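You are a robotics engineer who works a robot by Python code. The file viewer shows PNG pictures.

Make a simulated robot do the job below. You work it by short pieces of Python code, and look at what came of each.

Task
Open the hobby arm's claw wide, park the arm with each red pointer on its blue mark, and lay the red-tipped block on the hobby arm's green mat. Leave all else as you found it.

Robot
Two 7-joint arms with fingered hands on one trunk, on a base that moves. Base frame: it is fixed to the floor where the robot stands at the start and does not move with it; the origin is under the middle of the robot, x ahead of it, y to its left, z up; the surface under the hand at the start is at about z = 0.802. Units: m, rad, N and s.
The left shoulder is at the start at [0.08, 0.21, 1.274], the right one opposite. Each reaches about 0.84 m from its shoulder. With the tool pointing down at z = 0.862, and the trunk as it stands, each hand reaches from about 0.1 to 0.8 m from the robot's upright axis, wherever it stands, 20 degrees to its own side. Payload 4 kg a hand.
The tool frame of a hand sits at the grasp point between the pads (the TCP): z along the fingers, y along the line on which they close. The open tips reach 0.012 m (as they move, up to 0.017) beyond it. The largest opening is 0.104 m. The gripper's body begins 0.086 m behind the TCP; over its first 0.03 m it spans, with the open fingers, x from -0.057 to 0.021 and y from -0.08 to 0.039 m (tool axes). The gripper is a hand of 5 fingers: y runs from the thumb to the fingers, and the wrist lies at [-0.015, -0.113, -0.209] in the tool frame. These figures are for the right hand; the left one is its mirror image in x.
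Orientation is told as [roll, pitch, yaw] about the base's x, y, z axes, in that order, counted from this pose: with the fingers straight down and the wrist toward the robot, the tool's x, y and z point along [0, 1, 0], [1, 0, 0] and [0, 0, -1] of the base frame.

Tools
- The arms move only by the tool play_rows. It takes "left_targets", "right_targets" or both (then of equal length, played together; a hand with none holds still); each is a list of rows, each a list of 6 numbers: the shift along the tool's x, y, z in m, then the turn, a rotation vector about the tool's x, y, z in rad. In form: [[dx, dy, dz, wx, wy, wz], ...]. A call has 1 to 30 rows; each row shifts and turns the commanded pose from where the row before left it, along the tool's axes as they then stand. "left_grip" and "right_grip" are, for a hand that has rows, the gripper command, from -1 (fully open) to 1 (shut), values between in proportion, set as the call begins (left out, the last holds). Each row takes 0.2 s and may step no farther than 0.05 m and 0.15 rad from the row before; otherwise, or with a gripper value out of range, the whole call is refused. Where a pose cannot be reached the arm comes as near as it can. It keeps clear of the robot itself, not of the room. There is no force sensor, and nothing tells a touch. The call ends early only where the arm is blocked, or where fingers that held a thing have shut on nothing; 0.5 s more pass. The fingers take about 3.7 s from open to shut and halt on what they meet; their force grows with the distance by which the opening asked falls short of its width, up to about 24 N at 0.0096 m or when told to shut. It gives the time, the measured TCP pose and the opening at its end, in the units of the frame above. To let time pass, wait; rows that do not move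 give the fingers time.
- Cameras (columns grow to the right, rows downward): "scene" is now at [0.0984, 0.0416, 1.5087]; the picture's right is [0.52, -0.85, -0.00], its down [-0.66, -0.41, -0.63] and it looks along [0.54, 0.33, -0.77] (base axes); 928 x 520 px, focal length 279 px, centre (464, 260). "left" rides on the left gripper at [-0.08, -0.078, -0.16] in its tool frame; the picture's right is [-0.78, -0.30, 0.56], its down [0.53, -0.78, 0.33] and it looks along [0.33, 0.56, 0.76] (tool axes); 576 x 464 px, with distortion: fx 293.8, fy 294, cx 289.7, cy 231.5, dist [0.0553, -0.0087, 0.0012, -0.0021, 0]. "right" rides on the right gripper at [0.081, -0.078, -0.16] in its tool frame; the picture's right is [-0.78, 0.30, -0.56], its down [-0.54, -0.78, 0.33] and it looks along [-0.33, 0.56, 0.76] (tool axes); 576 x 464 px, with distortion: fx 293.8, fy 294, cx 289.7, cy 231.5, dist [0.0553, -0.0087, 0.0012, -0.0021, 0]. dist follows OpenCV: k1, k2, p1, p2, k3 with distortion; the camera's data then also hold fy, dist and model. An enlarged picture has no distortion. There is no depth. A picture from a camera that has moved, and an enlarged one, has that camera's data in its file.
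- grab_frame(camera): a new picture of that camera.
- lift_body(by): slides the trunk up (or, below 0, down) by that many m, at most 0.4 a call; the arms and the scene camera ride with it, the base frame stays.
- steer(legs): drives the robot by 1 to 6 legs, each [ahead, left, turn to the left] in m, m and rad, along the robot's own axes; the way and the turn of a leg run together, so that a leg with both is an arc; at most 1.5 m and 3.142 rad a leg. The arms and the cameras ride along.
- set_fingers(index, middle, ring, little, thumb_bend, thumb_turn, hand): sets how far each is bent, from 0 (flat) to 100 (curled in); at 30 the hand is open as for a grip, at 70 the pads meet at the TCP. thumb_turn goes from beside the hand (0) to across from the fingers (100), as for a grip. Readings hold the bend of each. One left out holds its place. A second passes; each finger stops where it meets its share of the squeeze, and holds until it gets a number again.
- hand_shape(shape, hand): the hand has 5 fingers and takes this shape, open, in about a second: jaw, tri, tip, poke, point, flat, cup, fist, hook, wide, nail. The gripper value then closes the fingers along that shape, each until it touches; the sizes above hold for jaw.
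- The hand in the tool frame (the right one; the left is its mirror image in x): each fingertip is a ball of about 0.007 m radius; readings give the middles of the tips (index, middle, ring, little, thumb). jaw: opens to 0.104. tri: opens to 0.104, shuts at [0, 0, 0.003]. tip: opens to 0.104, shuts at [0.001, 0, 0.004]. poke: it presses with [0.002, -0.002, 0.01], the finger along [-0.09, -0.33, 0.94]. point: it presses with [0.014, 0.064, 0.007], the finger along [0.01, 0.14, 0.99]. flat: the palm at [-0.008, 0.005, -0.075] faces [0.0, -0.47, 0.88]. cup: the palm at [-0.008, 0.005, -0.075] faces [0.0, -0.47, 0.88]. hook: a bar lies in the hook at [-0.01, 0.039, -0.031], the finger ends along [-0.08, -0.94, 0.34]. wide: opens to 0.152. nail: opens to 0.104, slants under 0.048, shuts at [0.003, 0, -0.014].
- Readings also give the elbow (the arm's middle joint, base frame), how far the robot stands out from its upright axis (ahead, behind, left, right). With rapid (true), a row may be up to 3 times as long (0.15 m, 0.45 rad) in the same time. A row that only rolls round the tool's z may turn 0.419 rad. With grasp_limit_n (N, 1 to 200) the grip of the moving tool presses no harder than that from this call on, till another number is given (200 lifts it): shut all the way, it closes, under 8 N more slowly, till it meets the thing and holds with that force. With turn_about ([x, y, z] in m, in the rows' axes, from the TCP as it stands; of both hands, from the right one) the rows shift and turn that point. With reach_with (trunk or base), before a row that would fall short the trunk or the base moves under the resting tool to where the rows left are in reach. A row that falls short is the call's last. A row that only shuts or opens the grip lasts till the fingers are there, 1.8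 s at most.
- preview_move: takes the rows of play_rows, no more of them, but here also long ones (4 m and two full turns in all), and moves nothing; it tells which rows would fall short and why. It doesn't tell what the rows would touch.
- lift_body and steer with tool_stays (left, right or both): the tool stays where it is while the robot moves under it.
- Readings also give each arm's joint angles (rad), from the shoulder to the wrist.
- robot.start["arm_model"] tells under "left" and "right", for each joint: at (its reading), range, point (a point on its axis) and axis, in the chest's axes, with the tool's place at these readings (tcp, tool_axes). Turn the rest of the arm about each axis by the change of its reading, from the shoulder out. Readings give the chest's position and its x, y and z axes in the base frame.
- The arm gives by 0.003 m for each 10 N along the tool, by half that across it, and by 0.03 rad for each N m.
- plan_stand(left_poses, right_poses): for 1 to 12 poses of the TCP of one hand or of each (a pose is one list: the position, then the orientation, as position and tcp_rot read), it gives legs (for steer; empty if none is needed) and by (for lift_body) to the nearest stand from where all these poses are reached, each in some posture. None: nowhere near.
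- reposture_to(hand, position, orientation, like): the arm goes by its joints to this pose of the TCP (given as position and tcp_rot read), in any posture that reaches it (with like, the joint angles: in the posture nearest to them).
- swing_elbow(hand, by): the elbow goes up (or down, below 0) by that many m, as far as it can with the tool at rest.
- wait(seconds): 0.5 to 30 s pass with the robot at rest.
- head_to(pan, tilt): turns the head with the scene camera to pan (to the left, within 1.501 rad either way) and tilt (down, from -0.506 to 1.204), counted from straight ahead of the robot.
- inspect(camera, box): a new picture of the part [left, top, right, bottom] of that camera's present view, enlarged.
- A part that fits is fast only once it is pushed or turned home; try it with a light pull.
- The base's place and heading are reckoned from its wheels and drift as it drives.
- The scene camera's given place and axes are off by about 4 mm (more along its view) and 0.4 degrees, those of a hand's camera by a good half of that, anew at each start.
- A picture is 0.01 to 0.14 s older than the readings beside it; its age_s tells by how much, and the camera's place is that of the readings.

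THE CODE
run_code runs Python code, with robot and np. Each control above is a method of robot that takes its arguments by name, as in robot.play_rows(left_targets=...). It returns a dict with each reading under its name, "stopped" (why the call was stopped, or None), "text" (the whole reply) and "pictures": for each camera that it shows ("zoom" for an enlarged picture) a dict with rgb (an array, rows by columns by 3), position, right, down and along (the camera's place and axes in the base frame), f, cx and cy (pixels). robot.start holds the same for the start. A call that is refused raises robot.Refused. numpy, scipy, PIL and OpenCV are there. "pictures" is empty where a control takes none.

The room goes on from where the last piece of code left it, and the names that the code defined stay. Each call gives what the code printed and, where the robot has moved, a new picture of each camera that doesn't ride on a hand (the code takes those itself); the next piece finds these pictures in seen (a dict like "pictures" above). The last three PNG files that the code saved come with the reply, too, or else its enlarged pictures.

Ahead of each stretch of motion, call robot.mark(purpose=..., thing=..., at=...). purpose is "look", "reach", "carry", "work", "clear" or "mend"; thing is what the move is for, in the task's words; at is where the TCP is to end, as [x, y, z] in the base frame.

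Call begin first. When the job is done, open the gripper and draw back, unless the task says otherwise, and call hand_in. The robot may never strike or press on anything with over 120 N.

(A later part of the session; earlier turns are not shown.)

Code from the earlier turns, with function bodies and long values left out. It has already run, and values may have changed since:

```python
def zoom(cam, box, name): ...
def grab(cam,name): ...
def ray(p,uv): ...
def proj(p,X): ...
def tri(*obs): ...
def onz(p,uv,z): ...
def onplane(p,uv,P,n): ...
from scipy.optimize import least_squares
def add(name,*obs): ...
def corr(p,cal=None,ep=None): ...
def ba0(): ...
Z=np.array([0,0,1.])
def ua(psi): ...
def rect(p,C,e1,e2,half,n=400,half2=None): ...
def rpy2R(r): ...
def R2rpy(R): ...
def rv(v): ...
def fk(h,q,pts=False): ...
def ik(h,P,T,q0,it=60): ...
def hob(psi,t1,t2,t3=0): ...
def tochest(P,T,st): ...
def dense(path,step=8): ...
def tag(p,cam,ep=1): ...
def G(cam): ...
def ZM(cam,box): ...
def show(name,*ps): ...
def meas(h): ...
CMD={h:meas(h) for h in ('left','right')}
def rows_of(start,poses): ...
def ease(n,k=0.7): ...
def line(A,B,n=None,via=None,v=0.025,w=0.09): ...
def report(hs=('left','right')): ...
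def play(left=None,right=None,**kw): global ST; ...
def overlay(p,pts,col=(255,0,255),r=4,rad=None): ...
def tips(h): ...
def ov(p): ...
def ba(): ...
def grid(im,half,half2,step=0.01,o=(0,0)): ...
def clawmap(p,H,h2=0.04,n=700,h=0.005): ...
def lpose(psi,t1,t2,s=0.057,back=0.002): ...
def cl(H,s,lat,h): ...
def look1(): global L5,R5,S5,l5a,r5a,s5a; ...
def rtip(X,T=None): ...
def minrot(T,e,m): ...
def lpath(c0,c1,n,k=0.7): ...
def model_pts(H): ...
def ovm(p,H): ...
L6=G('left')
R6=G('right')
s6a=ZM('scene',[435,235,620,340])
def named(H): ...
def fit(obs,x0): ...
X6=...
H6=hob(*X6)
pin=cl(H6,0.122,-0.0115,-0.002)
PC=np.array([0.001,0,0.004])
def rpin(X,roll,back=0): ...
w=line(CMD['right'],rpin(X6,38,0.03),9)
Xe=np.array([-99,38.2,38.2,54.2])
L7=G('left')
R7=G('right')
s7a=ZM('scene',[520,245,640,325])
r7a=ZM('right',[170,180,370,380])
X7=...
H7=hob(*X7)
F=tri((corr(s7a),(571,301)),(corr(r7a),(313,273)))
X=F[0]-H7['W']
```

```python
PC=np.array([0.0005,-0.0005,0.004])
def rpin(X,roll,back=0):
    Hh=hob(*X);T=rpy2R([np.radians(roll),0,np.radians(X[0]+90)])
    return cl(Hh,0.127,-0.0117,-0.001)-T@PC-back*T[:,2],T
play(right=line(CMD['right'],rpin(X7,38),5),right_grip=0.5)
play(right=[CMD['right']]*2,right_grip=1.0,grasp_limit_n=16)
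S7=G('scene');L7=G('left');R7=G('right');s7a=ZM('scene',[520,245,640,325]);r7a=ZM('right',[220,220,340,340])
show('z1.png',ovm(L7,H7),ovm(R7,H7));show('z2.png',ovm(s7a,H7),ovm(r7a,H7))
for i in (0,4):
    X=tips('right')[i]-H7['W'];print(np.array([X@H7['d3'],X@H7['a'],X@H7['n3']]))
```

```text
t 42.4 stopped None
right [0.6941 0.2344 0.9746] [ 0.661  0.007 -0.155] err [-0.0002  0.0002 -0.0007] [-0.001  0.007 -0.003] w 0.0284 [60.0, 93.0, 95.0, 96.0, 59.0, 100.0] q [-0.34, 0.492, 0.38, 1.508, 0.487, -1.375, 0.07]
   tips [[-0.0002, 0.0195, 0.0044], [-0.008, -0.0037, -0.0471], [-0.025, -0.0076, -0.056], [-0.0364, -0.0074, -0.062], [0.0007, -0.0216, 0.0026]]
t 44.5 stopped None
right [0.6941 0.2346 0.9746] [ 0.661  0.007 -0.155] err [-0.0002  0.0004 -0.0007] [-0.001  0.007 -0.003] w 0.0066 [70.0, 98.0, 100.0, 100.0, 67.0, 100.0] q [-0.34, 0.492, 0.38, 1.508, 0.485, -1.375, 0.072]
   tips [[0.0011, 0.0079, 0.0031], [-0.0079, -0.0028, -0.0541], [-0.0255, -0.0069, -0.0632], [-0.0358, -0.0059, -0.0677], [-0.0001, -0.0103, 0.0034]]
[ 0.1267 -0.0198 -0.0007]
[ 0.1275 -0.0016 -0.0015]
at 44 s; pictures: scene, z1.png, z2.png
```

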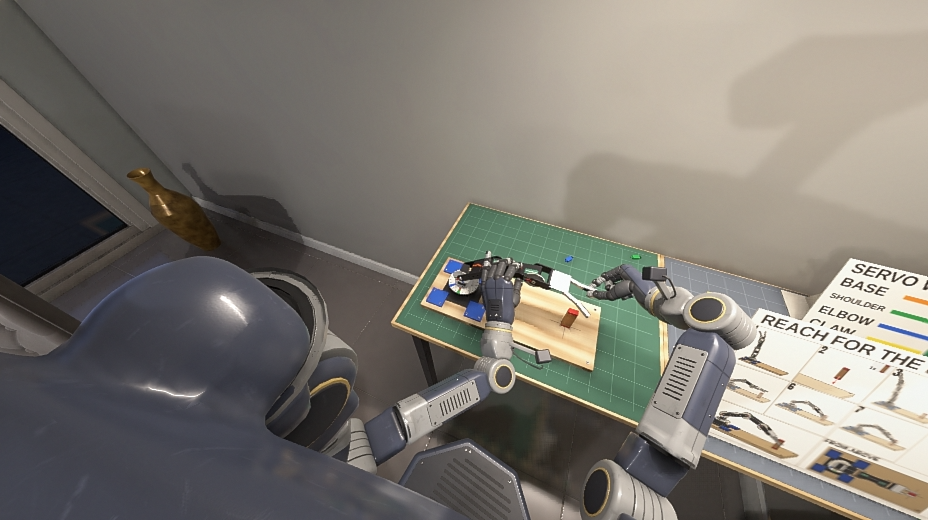

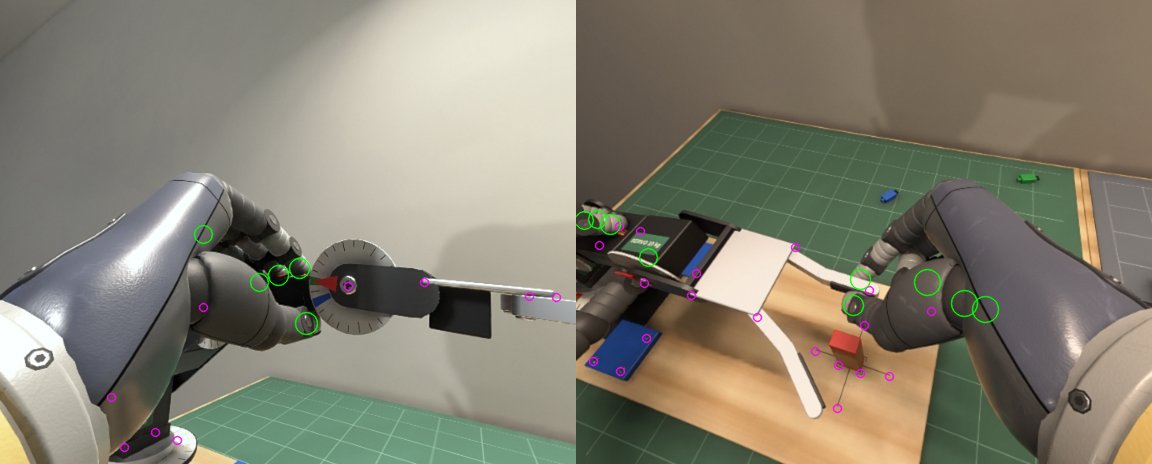

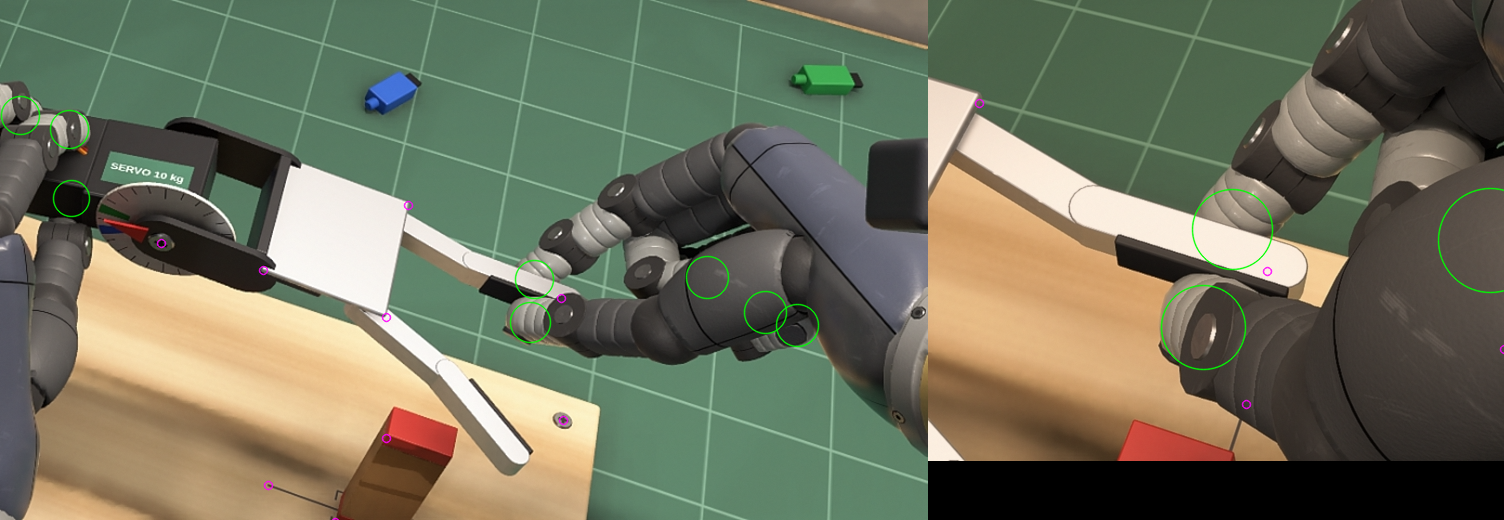

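```python
def Ff(X):
    Hh=hob(*X);return Hh['E']+0.05*Hh['d2'],np.stack([Hh['d2'],Hh['n2'],Hh['a']],1)
o,Rf=Ff(X7);LREL=(Rf.T@(CMD['left'][0]-o),Rf.T@CMD['left'][1]);print(LREL[0])
def lrel(X,tw=0,dp=(0,0,0)):
    o,Rf=Ff(X);Rt=Rf@rv([0,0,np.radians(tw)]);return o+Rt@LREL[0]+Rf@np.array(dp),Rt@LREL[1]
Xa=X7.copy();Xb=np.array([X7[0],X7[1],24,25]);E_=ease(14)
lw=[lrel(Xa+(Xb-Xa)*s,-6*s,(-0.002*s,0,0)) for s in E_];rw=[rpin(Xa+(Xb-Xa)*s,38-8*s) for s in E_]
robot.mark(purpose="work",thing="hobby arm's elbow and wrist pointers",at=rw[-1][0].round(3).tolist())
play(left=lw,right=rw)
H8=hob(*Xb)
S8=G('scene');L8=G('left');R8=G('right');s8a=ZM('scene',[480,215,640,310]);r8a=ZM('right',[120,190,340,400]);l8a=ZM('left',[290,160,576,340])
show('z1.png',ovm(L8,H8),ovm(R8,H8));show('z2.png',ovm(s8a,H8),ovm(r8a,H8))
```

```text
[0.0102 0.0062 0.0022]
t 47.8 stopped None
left [0.7067 0.4118 1.0002] [-1.325 -0.867  1.103] err [ 0.      0.0021 -0.0003] [ 0.009 -0.006  0.007] w 0.018 [68.0, 64.0, 61.0, 21.0, 67.0, 100.0] q [-0.059, -0.106, -0.443, 1.471, 1.011, 1.089, -0.41]
   tips [[-0.0062, 0.01, 0.0034], [0.0113, 0.014, 0.0049], [0.0278, 0.0164, 0.0029], [0.0461, 0.0626, -0.0232], [-0.0003, -0.0222, 0.0057]]
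right [0.6964 0.2538 1.0689] [ 0.519 -0.001 -0.15 ] err [-0.0008  0.0012  0.0008] [-0.005 -0.     0.002] w 0.006 [69.0, 100.0, 100.0, 100.0, 68.0, 100.0] q [-0.365, 0.7, 0.262, 1.621, 0.281, -1.623, 0.232]
   tips [[0.0015, 0.0079, 0.0041], [-0.0082, -0.0018, -0.0584], [-0.0254, -0.0034, -0.0664], [-0.0373, -0.0054, -0.0717], [-0.0001, -0.0103, 0.0034]]
at 48 s; pictures: scene, z1.png, z2.png
```

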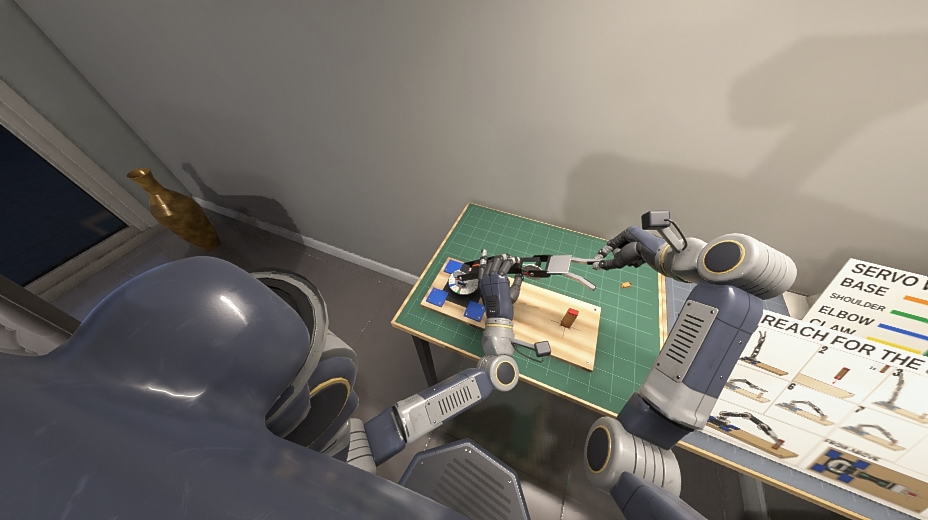

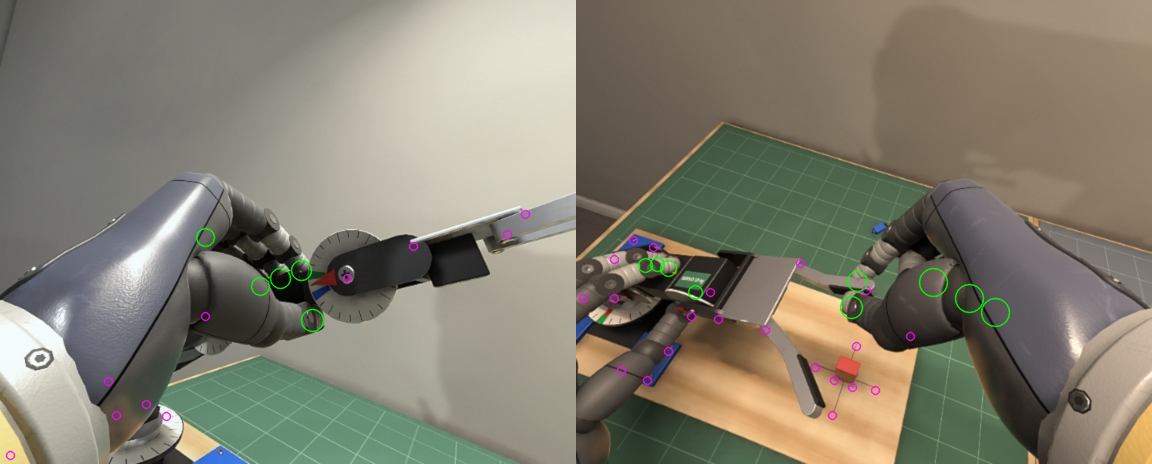

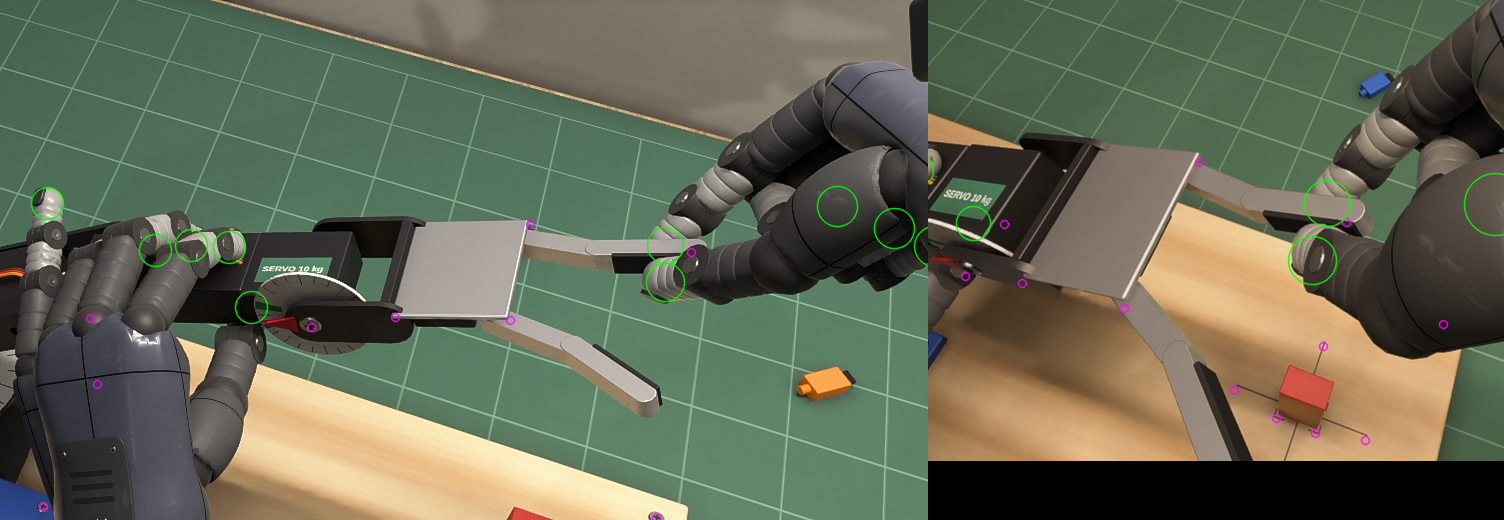

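```python
X8=fit([(s8a,'wr',(309,324)),(s8a,'pnf',(507,316)),(s8a,'pff',(527,220)),(s8a,'pnb',(393,314)),(L8,'wr',(346,272)),(L8,'pnb',(411,241)),(L8,'pnf',(522,207)),(r8a,'pnf',(196,298)),(r8a,'pff',(271,153))],Xb)
def zoomat(cam,X,half):
    p=G(cam);q=corr(p);uv=proj(q,X)[0];h=half*q['f']/((X-q['position'])@q['along'])
    W_,H_=p['rgb'].shape[1],p['rgb'].shape[0]
    return ZM(cam,[max(0,uv[0]-h),max(0,uv[1]-h),min(W_,uv[0]+h),min(H_,uv[1]+h)])
def sidemap(p,H,o,d,n,mid,half,lat=0.0256,half2=0.03,npx=900):
    return grid(rect(p,H[o]+mid*H[d]+lat*H['a'],H[d],H[n],half,npx,half2),half,half2,o=(mid,0))
def gam(im,g=0.55): return (255*(im/255.)**g).astype(np.uint8)
H8=hob(*X8)
sz=zoomat('scene',H8['S']+0.03*H8['d1']+0.025*H8['a'],0.06)
show('z1.png',gam(sidemap(sz,H8,'S','d1','n1',0.04,0.075)))
show('z2.png',gam(sidemap(l8a,H8,'W','d3','n3',0.025,0.06)))
show('z3.png',gam(sidemap(l8a,H8,'W','d2','n2',0.0,0.04,0.019,0.03,700)))
```

```text
psi,t1,t2,t3 [-98.5  39.6  25.   24.8] elbow -14.6 wrist -0.3 res mm [ 0.4 -1.1  0.9 -0.7  0.8 -0.5  0.2 -0.9 -0.1  0.7  0.   0.2 -0.2  1.  -1.1  1.3 -1.2  1.1] sd [0.2 0.9 1.  1. ]
at 48 s; pictures: z1.png, z2.png, z3.png
```

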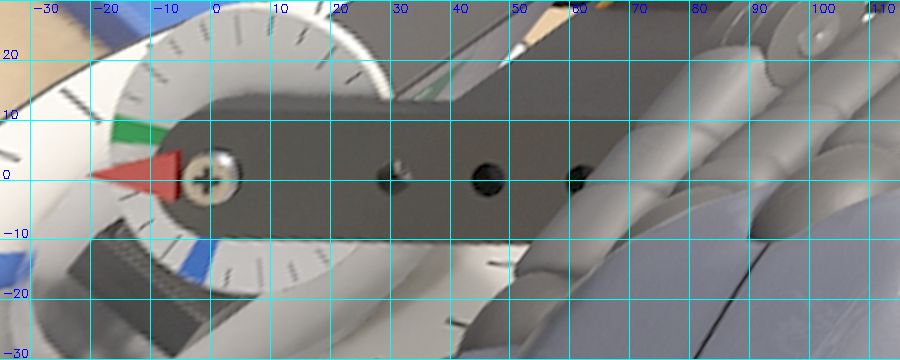

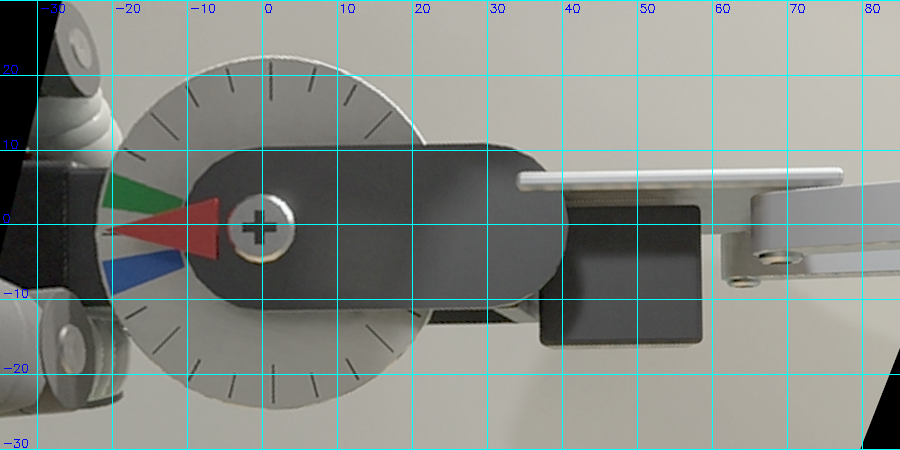

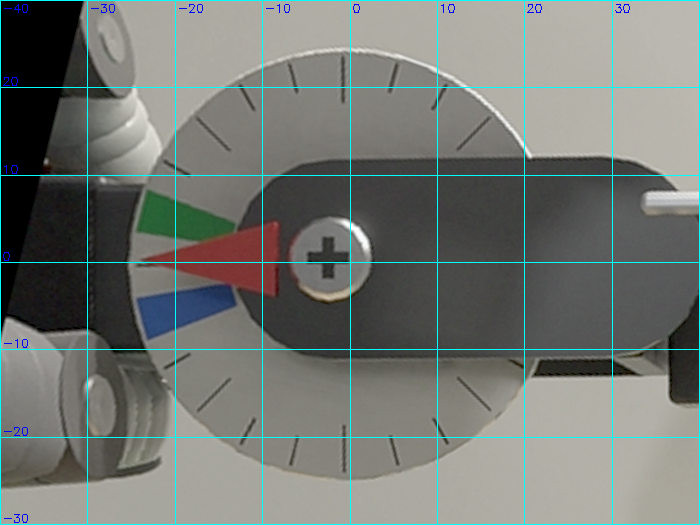

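```python
Xa=Xb.copy();Xb=np.array([X7[0],X7[1],38.2,53.2]);E_=ease(14)
lw=[lrel(Xa+(Xb-Xa)*s,-6-6*s,(-0.002-0.001*s,0,0)) for s in E_];rw=[rpin(Xa+(Xb-Xa)*s,30-4*s) for s in E_]
print(robot.preview_move(left_targets=rows_of(CMD['left'],lw),right_targets=rows_of(CMD['right'],rw))['text'])
robot.mark(purpose="work",thing="hobby arm's elbow and wrist pointers",at=rw[-1][0].round(3).tolist())
play(left=lw,right=rw)
H9=hob(-98.5,39.5,39.5,54.5)
S9=G('scene');L9=G('left');R9=G('right');s9a=ZM('scene',[450,185,650,305]);r9a=ZM('right',[120,220,340,440]);l9a=ZM('left',[280,120,500,330])
show('z1.png',ovm(s9a,H9),ovm(r9a,H9))
sz=zoomat('scene',H9['S']+0.05*H9['d1']+0.025*H9['a'],0.08)
show('z2.png',gam(sidemap(sz,H9,'S','d1','n1',0.06,0.09)),ovm(L9,H9))
show('z3.png',gam(sidemap(l9a,H9,'W','d2','n2',0.0,0.04,0.019,0.03,700)),gam(sidemap(l9a,H9,'W','d3','n3',0.025,0.06,npx=800)))
```

```text
every row is in reach
left fingertips at the last pose, as now bent (base frame): [[0.714, 0.419, 1.022], [0.718, 0.433, 1.011], [0.718, 0.447, 1.001], [0.71, 0.498, 1.022], [0.706, 0.4, 0.996]]
right fingertips at the last pose, as now bent (base frame): [[0.714, 0.307, 1.135], [0.698, 0.273, 1.187], [0.694, 0.255, 1.187], [0.691, 0.242, 1.186], [0.696, 0.308, 1.136]]
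t 50.9 stopped None
left [0.7083 0.4178 1.0103] [-1.385 -0.729  1.139] err [ 0.0004 -0.0001 -0.0007] [ 0.009 -0.005  0.001] w 0.0175 [65.0, 62.0, 61.0, 21.0, 69.0, 100.0] q [-0.056, -0.112, -0.452, 1.527, 1.1, 1.087, -0.361]
   tips [[-0.006, 0.0135, 0.004], [0.0124, 0.0155, 0.0048], [0.0278, 0.0164, 0.0029], [0.0461, 0.0626, -0.0232], [0.0022, -0.0194, 0.0061]]
right [0.705  0.3051 1.1365] [ 0.451  0.002 -0.149] err [ 0.      0.0016 -0.0011] [-0.002  0.002  0.003] w 0.0059 [69.0, 100.0, 100.0, 100.0, 67.0, 100.0] q [-0.466, 0.908, 0.175, 1.585, 0.127, -1.759, 0.367]
   tips [[0.0015, 0.0079, 0.0041], [-0.0082, -0.0018, -0.0584], [-0.0254, -0.0034, -0.0664], [-0.0373, -0.0054, -0.0717], [0.0009, -0.0101, 0.0026]]
at 51 s; pictures: scene, z1.png, z2.png, z3.png
```

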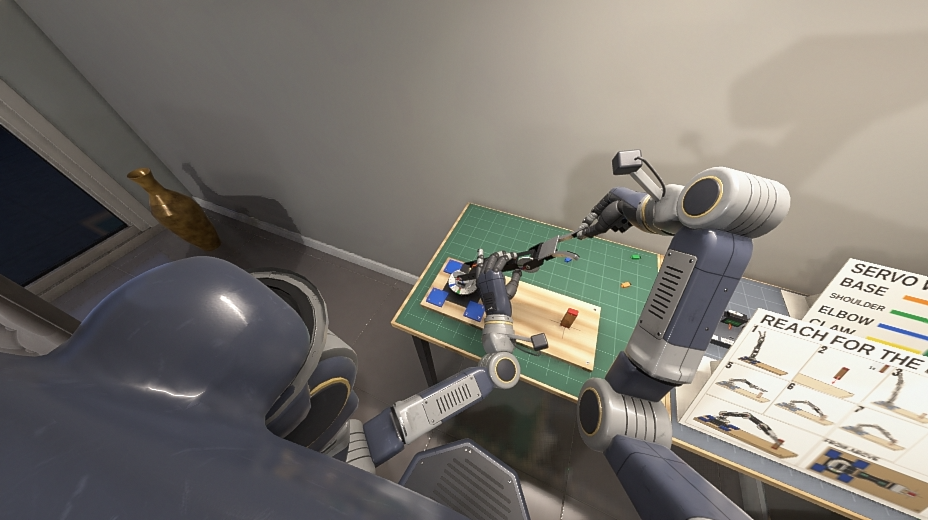

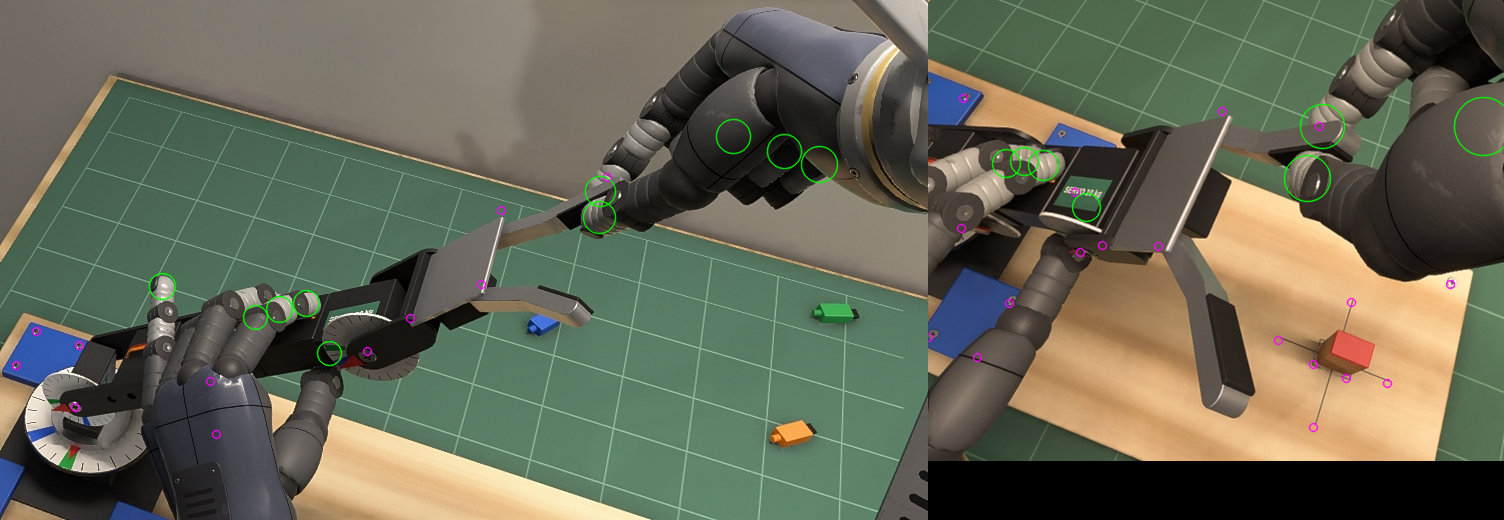

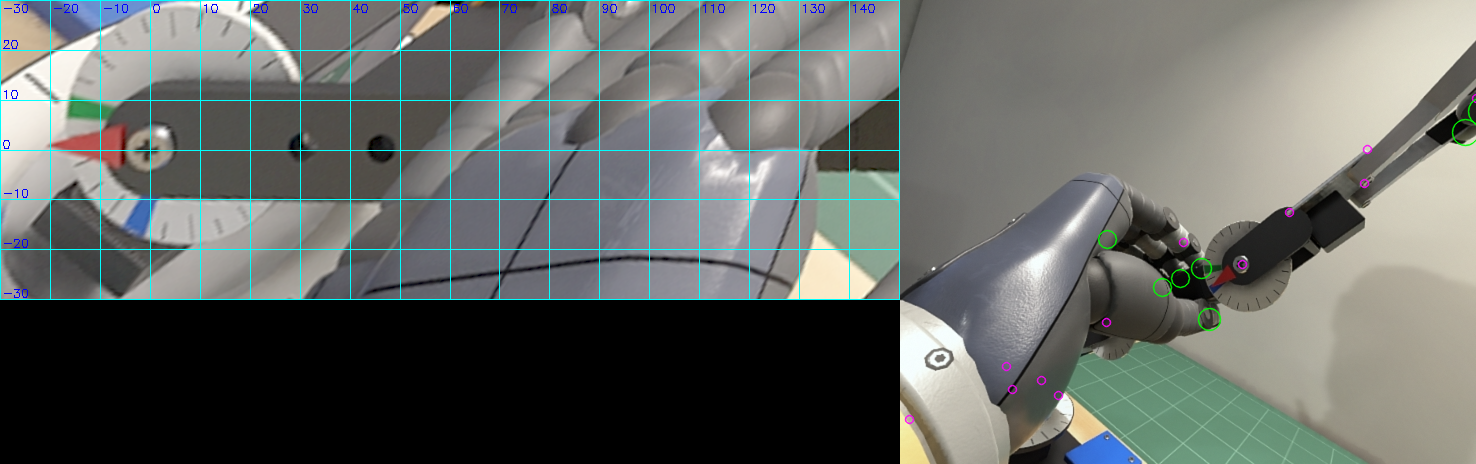

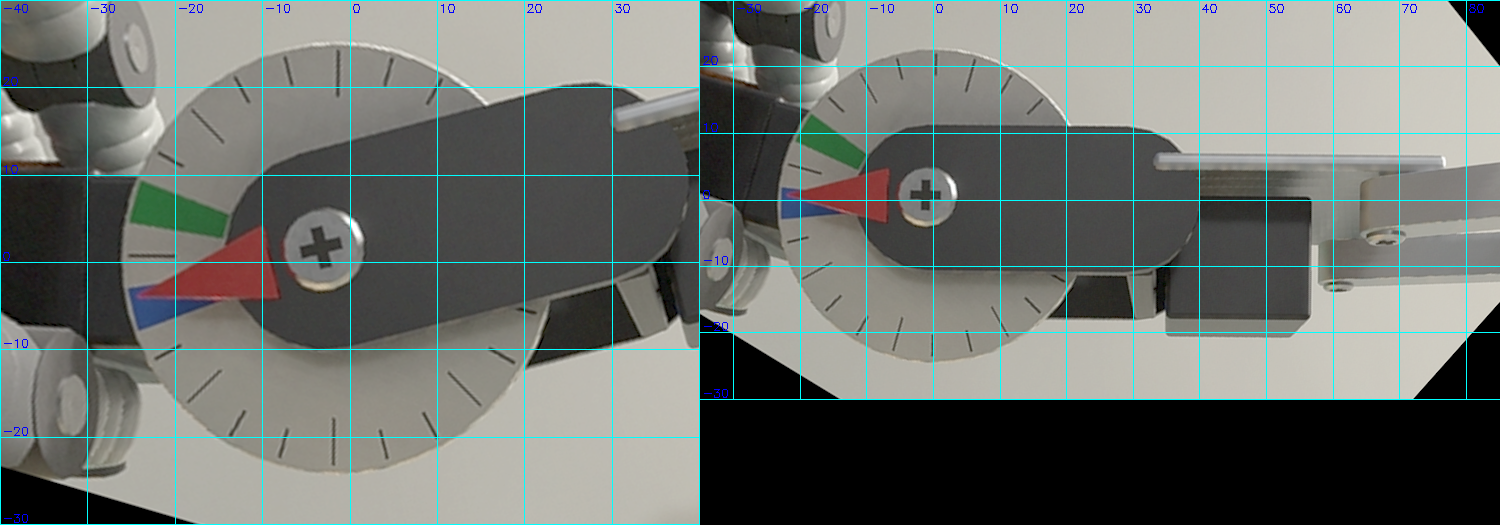

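```python
A=CMD['right'];B=(A[0]+0.10*H9['u']+0.02*H9['a']-0.04*Z,rpy2R([np.radians(38),np.radians(-10),np.radians(-25)]))
robot.mark(purpose="clear",thing="hobby arm's claw",at=B[0].round(3).tolist())
lw=[lrel(Xb,-12-5*s,(-0.003,0,0)) for s in ease(4)]
play(right=[A]*4,left=lw,right_grip=0.2)
play(right=line(A,B,9,via=A[0]+0.06*H9['u']),right_grip=-0.05)
S9=G('scene');L9=G('left');R9=G('right');s9a=ZM('scene',[450,185,650,305]);l9a=ZM('left',[280,120,500,330])
show('z1.png',ovm(s9a,H9),ovm(R9,H9))
sz=zoomat('scene',H9['S']+0.05*H9['d1']+0.025*H9['a'],0.08)
show('z2.png',gam(sidemap(sz,H9,'S','d1','n1',0.06,0.09)),ovm(L9,H9))
show('z3.png',gam(sidemap(l9a,H9,'W','d2','n2',0.0,0.04,0.019,0.03,700)),gam(sidemap(l9a,H9,'W','d3','n3',0.025,0.06,npx=800)))
```

```text
t 52.2 stopped None
left [0.7088 0.4181 1.013 ] [-1.347 -0.801  1.114] err [0.001  0.0011 0.0026] [-0.001  0.002  0.002] w 0.0193 [67.0, 65.0, 64.0, 21.0, 65.0, 100.0] q [-0.052, -0.12, -0.438, 1.534, 1.059, 1.058, -0.408]
   tips [[-0.0061, 0.0115, 0.004], [0.0114, 0.0133, 0.0051], [0.0265, 0.0128, 0.0019], [0.0461, 0.0626, -0.0232], [0.0037, -0.022, 0.0047]]
right [0.7049 0.304  1.1392] [ 0.453  0.001 -0.151] err [-0.0001  0.0005  0.0016] [-0.001  0.001  0.001] w 0.0396 [54.0, 94.0, 97.0, 98.0, 55.0, 100.0] q [-0.464, 0.909, 0.176, 1.583, 0.131, -1.758, 0.367]
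   tips [[0.0, 0.0268, 0.0038], [-0.0087, -0.0042, -0.0493], [-0.025, -0.0063, -0.0592], [-0.0363, -0.0072, -0.0636], [-0.0002, -0.0297, 0.0034]]
t 55.2 stopped None
right [0.6696 0.2104 1.0963] [ 0.66  -0.177 -0.436] err [-0.0008  0.0029 -0.0013] [-0.004 -0.001 -0.   ] w 0.052 [49.0, 93.0, 95.0, 96.0, 51.0, 100.0] q [-0.398, 0.489, 0.361, 1.939, 0.257, -1.456, 0.386]
   tips [[0.0001, 0.0333, 0.0039], [-0.0091, -0.0043, -0.0466], [-0.0251, -0.0072, -0.0561], [-0.0359, -0.0077, -0.062], [0.0, -0.0348, 0.002]]
at 55 s; pictures: scene, z1.png, z2.png, z3.png
```

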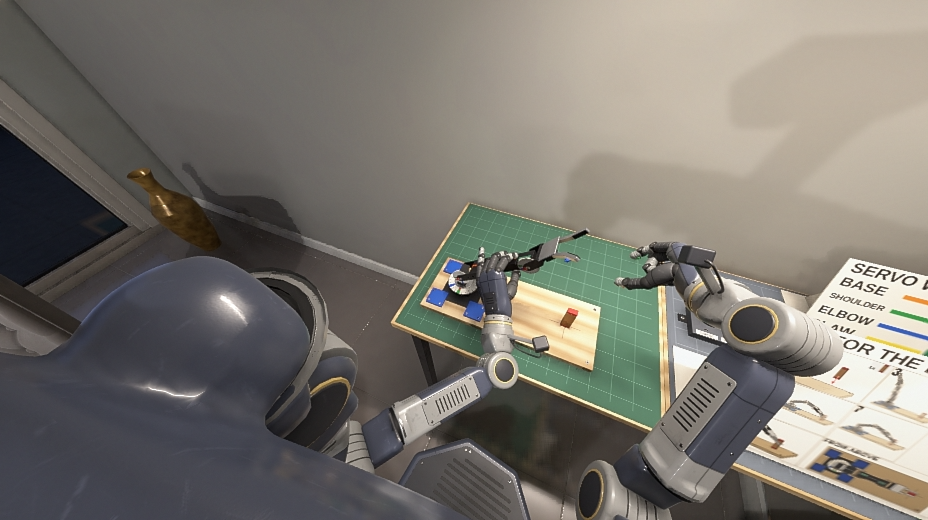

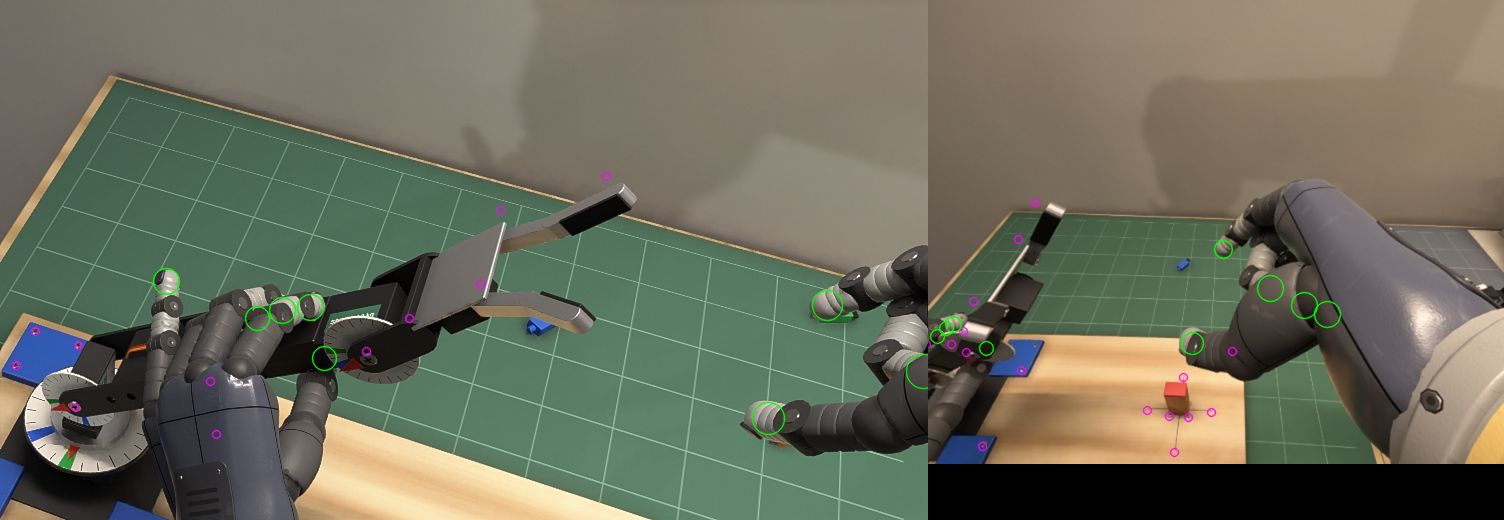

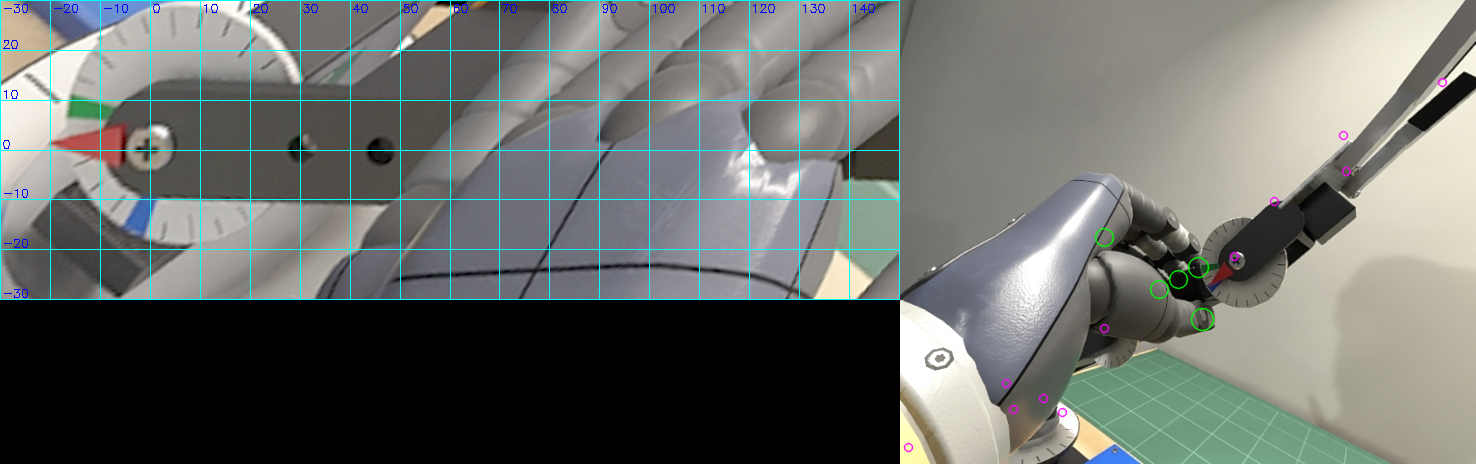

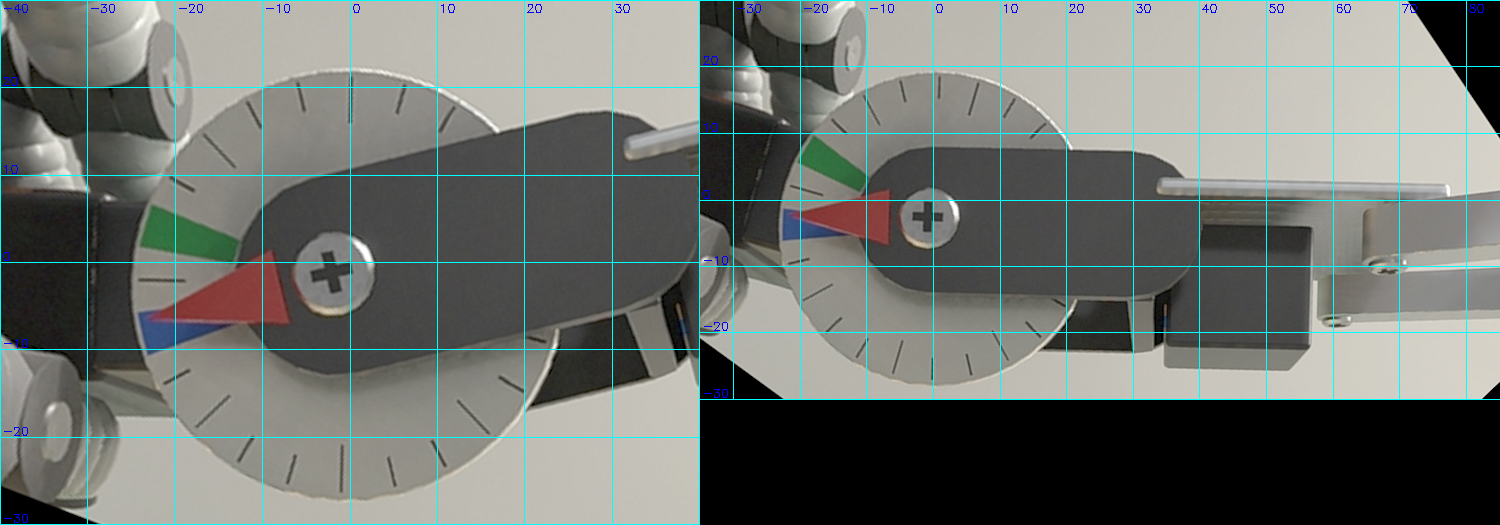

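```python
X9=np.array([-98.5,38.7,38.3,53.3])
o,Rf=Ff(X9);LREL=(Rf.T@(CMD['left'][0]-o),Rf.T@CMD['left'][1]);print(LREL)
Xa=X9.copy();Xb=X9+np.array([-45.5,0,0,0])
lw=[lrel(Xa+(Xb-Xa)*s) for s in ease(20)]
Xc=Xb+np.array([0,66,66,66])
print(robot.preview_move(left_targets=rows_of(CMD['left'],lw+[lrel(Xb+(Xc-Xb)*s) for s in ease(10)]))['text'])
robot.mark(purpose="work",thing="hobby arm's base pointer",at=lw[-1][0].round(3).tolist())
play(left=lw)
H10=hob(*Xb)
S10=G('scene');L10=G('left');R10=G('right');s10=ZM('scene',[410,240,580,345]);l10=ZM('left',[280,120,500,330])
show('z1.png',ovm(s10,H10),ovm(L10,H10))
ub,ab=ua(np.radians(-99.45))
def basemap(p,z=0.857): return rect(p,np.array([0.729,0.5409,z]),ub,-ab,0.055,600)
sz=zoomat('scene',np.array([0.729,0.5409,0.865]),0.055)
show('z2.png',sz,basemap(sz))
show('z3.png',gam(sidemap(l10,H10,'W','d2','n2',0.0,0.04,0.019,0.03,700)),ovm(R10,H10))
```

```text
(array([0.0086, 0.0037, 0.0026]), array([[-0.9971, -0.0735,  0.02  ],
       [-0.0761,  0.9747, -0.2102],
       [-0.004 , -0.2111, -0.9775]]))
every row is in reach
left fingertips at the last pose, as now bent (base frame): [[0.777, 0.571, 1.065], [0.775, 0.568, 1.048], [0.77, 0.566, 1.032], [0.796, 0.604, 0.998], [0.747, 0.556, 1.065]]
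t 59.5 stopped None
left [0.6243 0.47   1.0114] [-1.351 -0.803  0.325] err [-0.0015  0.0008  0.001 ] [-0.001 -0.     0.004] w 0.019 [64.0, 63.0, 62.0, 21.0, 70.0, 100.0] q [-0.827, -0.679, 0.56, 1.744, 0.225, 0.726, 0.932]
   tips [[-0.0053, 0.0139, 0.0034], [0.0125, 0.0145, 0.0057], [0.0285, 0.0146, 0.0039], [0.0461, 0.0626, -0.0232], [0.0044, -0.0197, 0.0058]]
at 60 s; pictures: scene, z1.png, z2.png, z3.png
```

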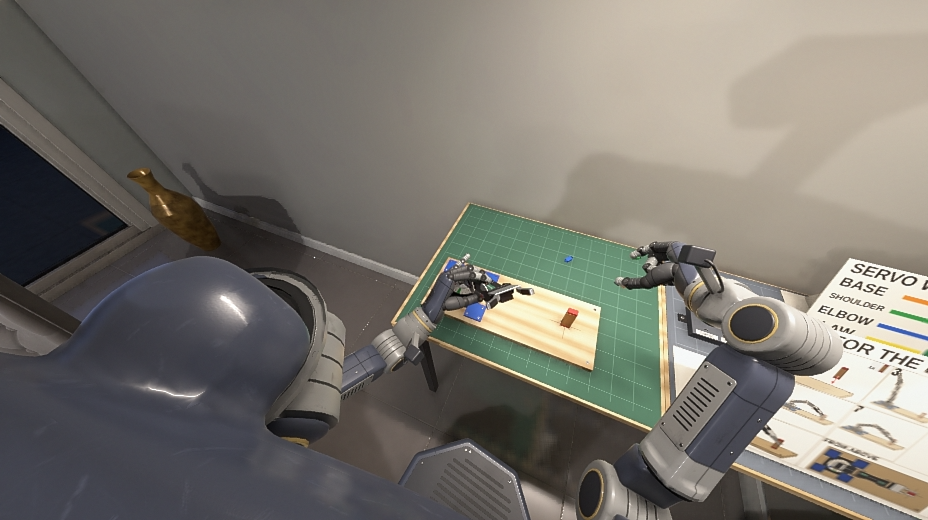

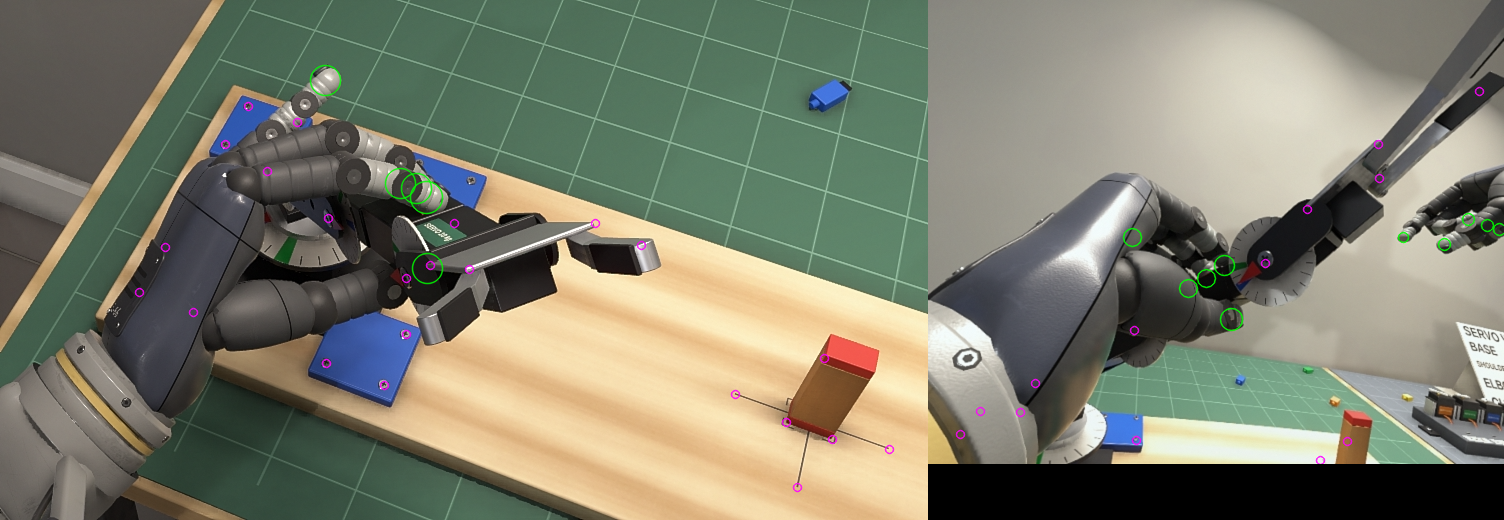

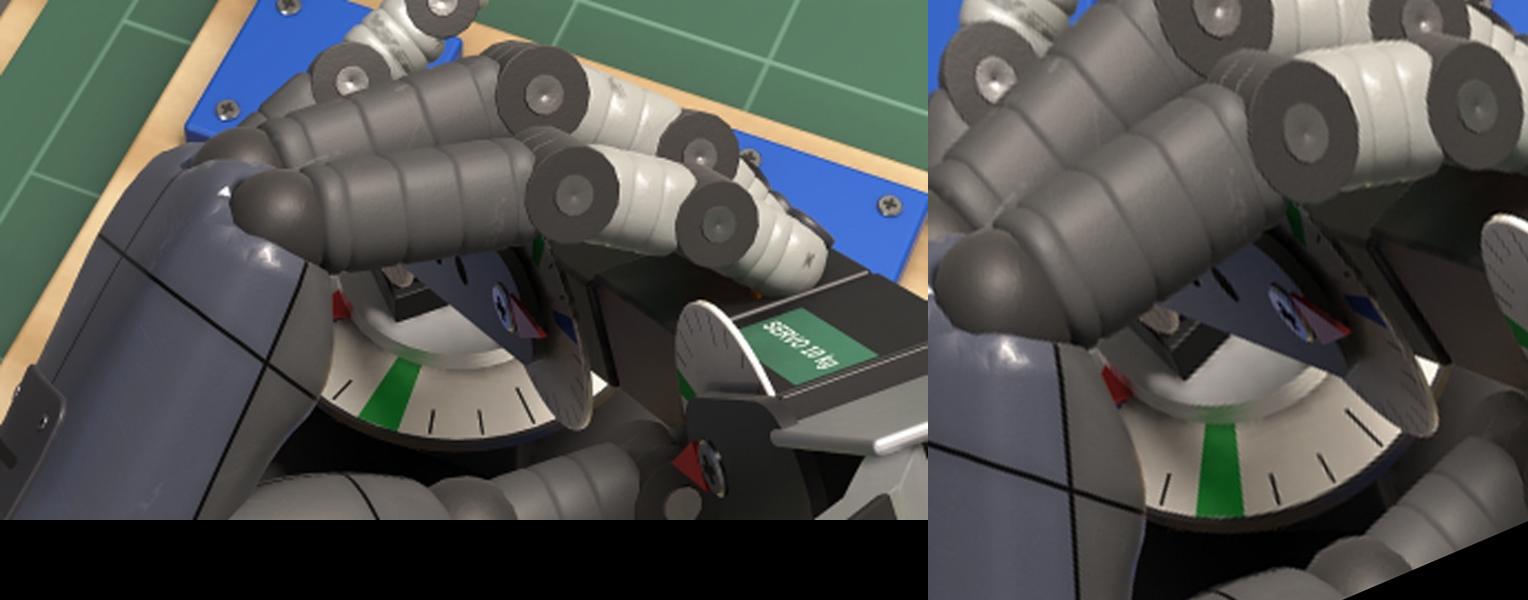

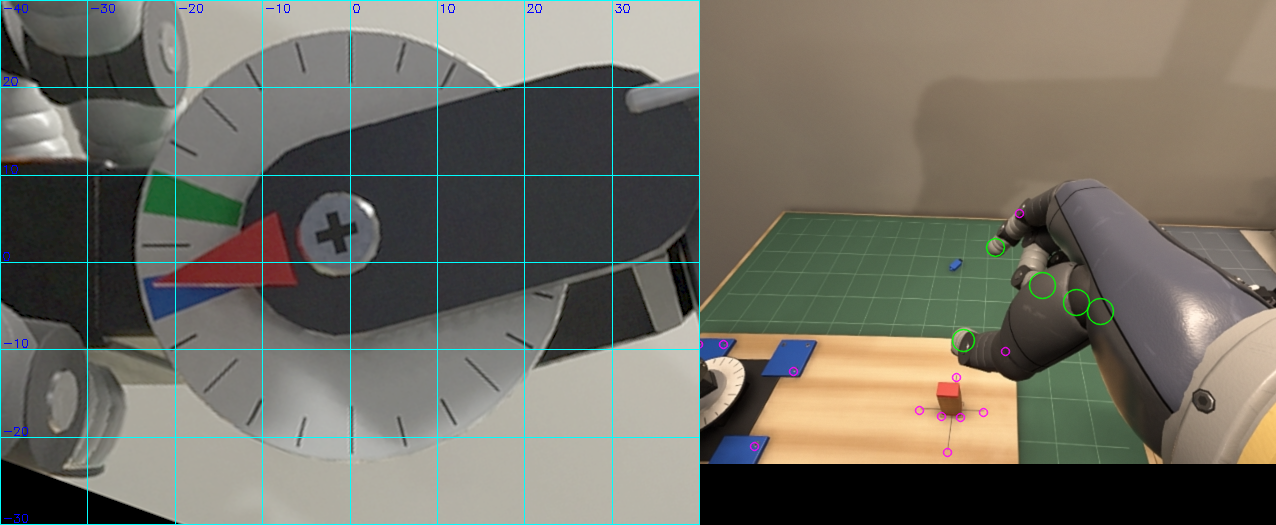

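```python
X10=fit([(s10,'el',(331,220)),(s10,'wr',(409,285)),(s10,'pnf',(473,271)),(s10,'pff',(596,227)),(L10,'wr',(337,257))],Xb)
dpsi=float(np.clip(-144.4-X10[0],-2,1));print(dpsi)
Xa=Xb.copy();E_=ease(26)
def Xs(s,amt=61): return Xa+np.array([dpsi*min(1,4*s),amt*s,amt*s,amt*s])
lw=[lrel(Xs(s),-2*min(1,3*s)) for s in E_];Xb=Xs(1)
robot.mark(purpose="work",thing="hobby arm's shoulder pointer",at=lw[-1][0].round(3).tolist())
play(left=lw)
H11=hob(*Xb)
S11=G('scene');L11=G('left');R11=G('right');s11=ZM('scene',[380,130,560,320]);l11=ZM('left',[280,120,500,330])
show('z1.png',ovm(s11,H11),ovm(L11,H11))
sz=zoomat('scene',np.array([0.729,0.5409,0.9]),0.08)
show('z2.png',sz,basemap(sz))
show('z3.png',gam(sidemap(l11,H11,'W','d2','n2',0.0,0.04,0.019,0.03,700)),ovm(R11,H11))
```

```text
psi,t1,t2,t3 [-143.8   37.9   39.2   52.3] elbow 1.2 wrist 13.2 res mm [-0.5  0.1 -0.5 -3.1 -0.4  0.4  0.7 -0.4  0.4  3. ] sd [0.2 0.6 1.3 1.5]
-0.6152073273579219
t 65.2 stopped None
left [0.7516 0.5609 1.0682] [-1.622  0.195  0.405] err [-0.0007  0.0002  0.0017] [-0.002 -0.004  0.005] w 0.0189 [64.0, 63.0, 63.0, 21.0, 71.0, 100.0] q [-1.312, -1.002, 1.126, 1.819, 0.829, 0.145, 1.82]
   tips [[-0.0063, 0.0139, 0.0055], [0.0125, 0.0145, 0.0057], [0.0285, 0.0146, 0.0039], [0.0461, 0.0626, -0.0232], [0.0043, -0.0178, 0.0057]]
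at 65 s; pictures: scene, z1.png, z2.png, z3.png
```

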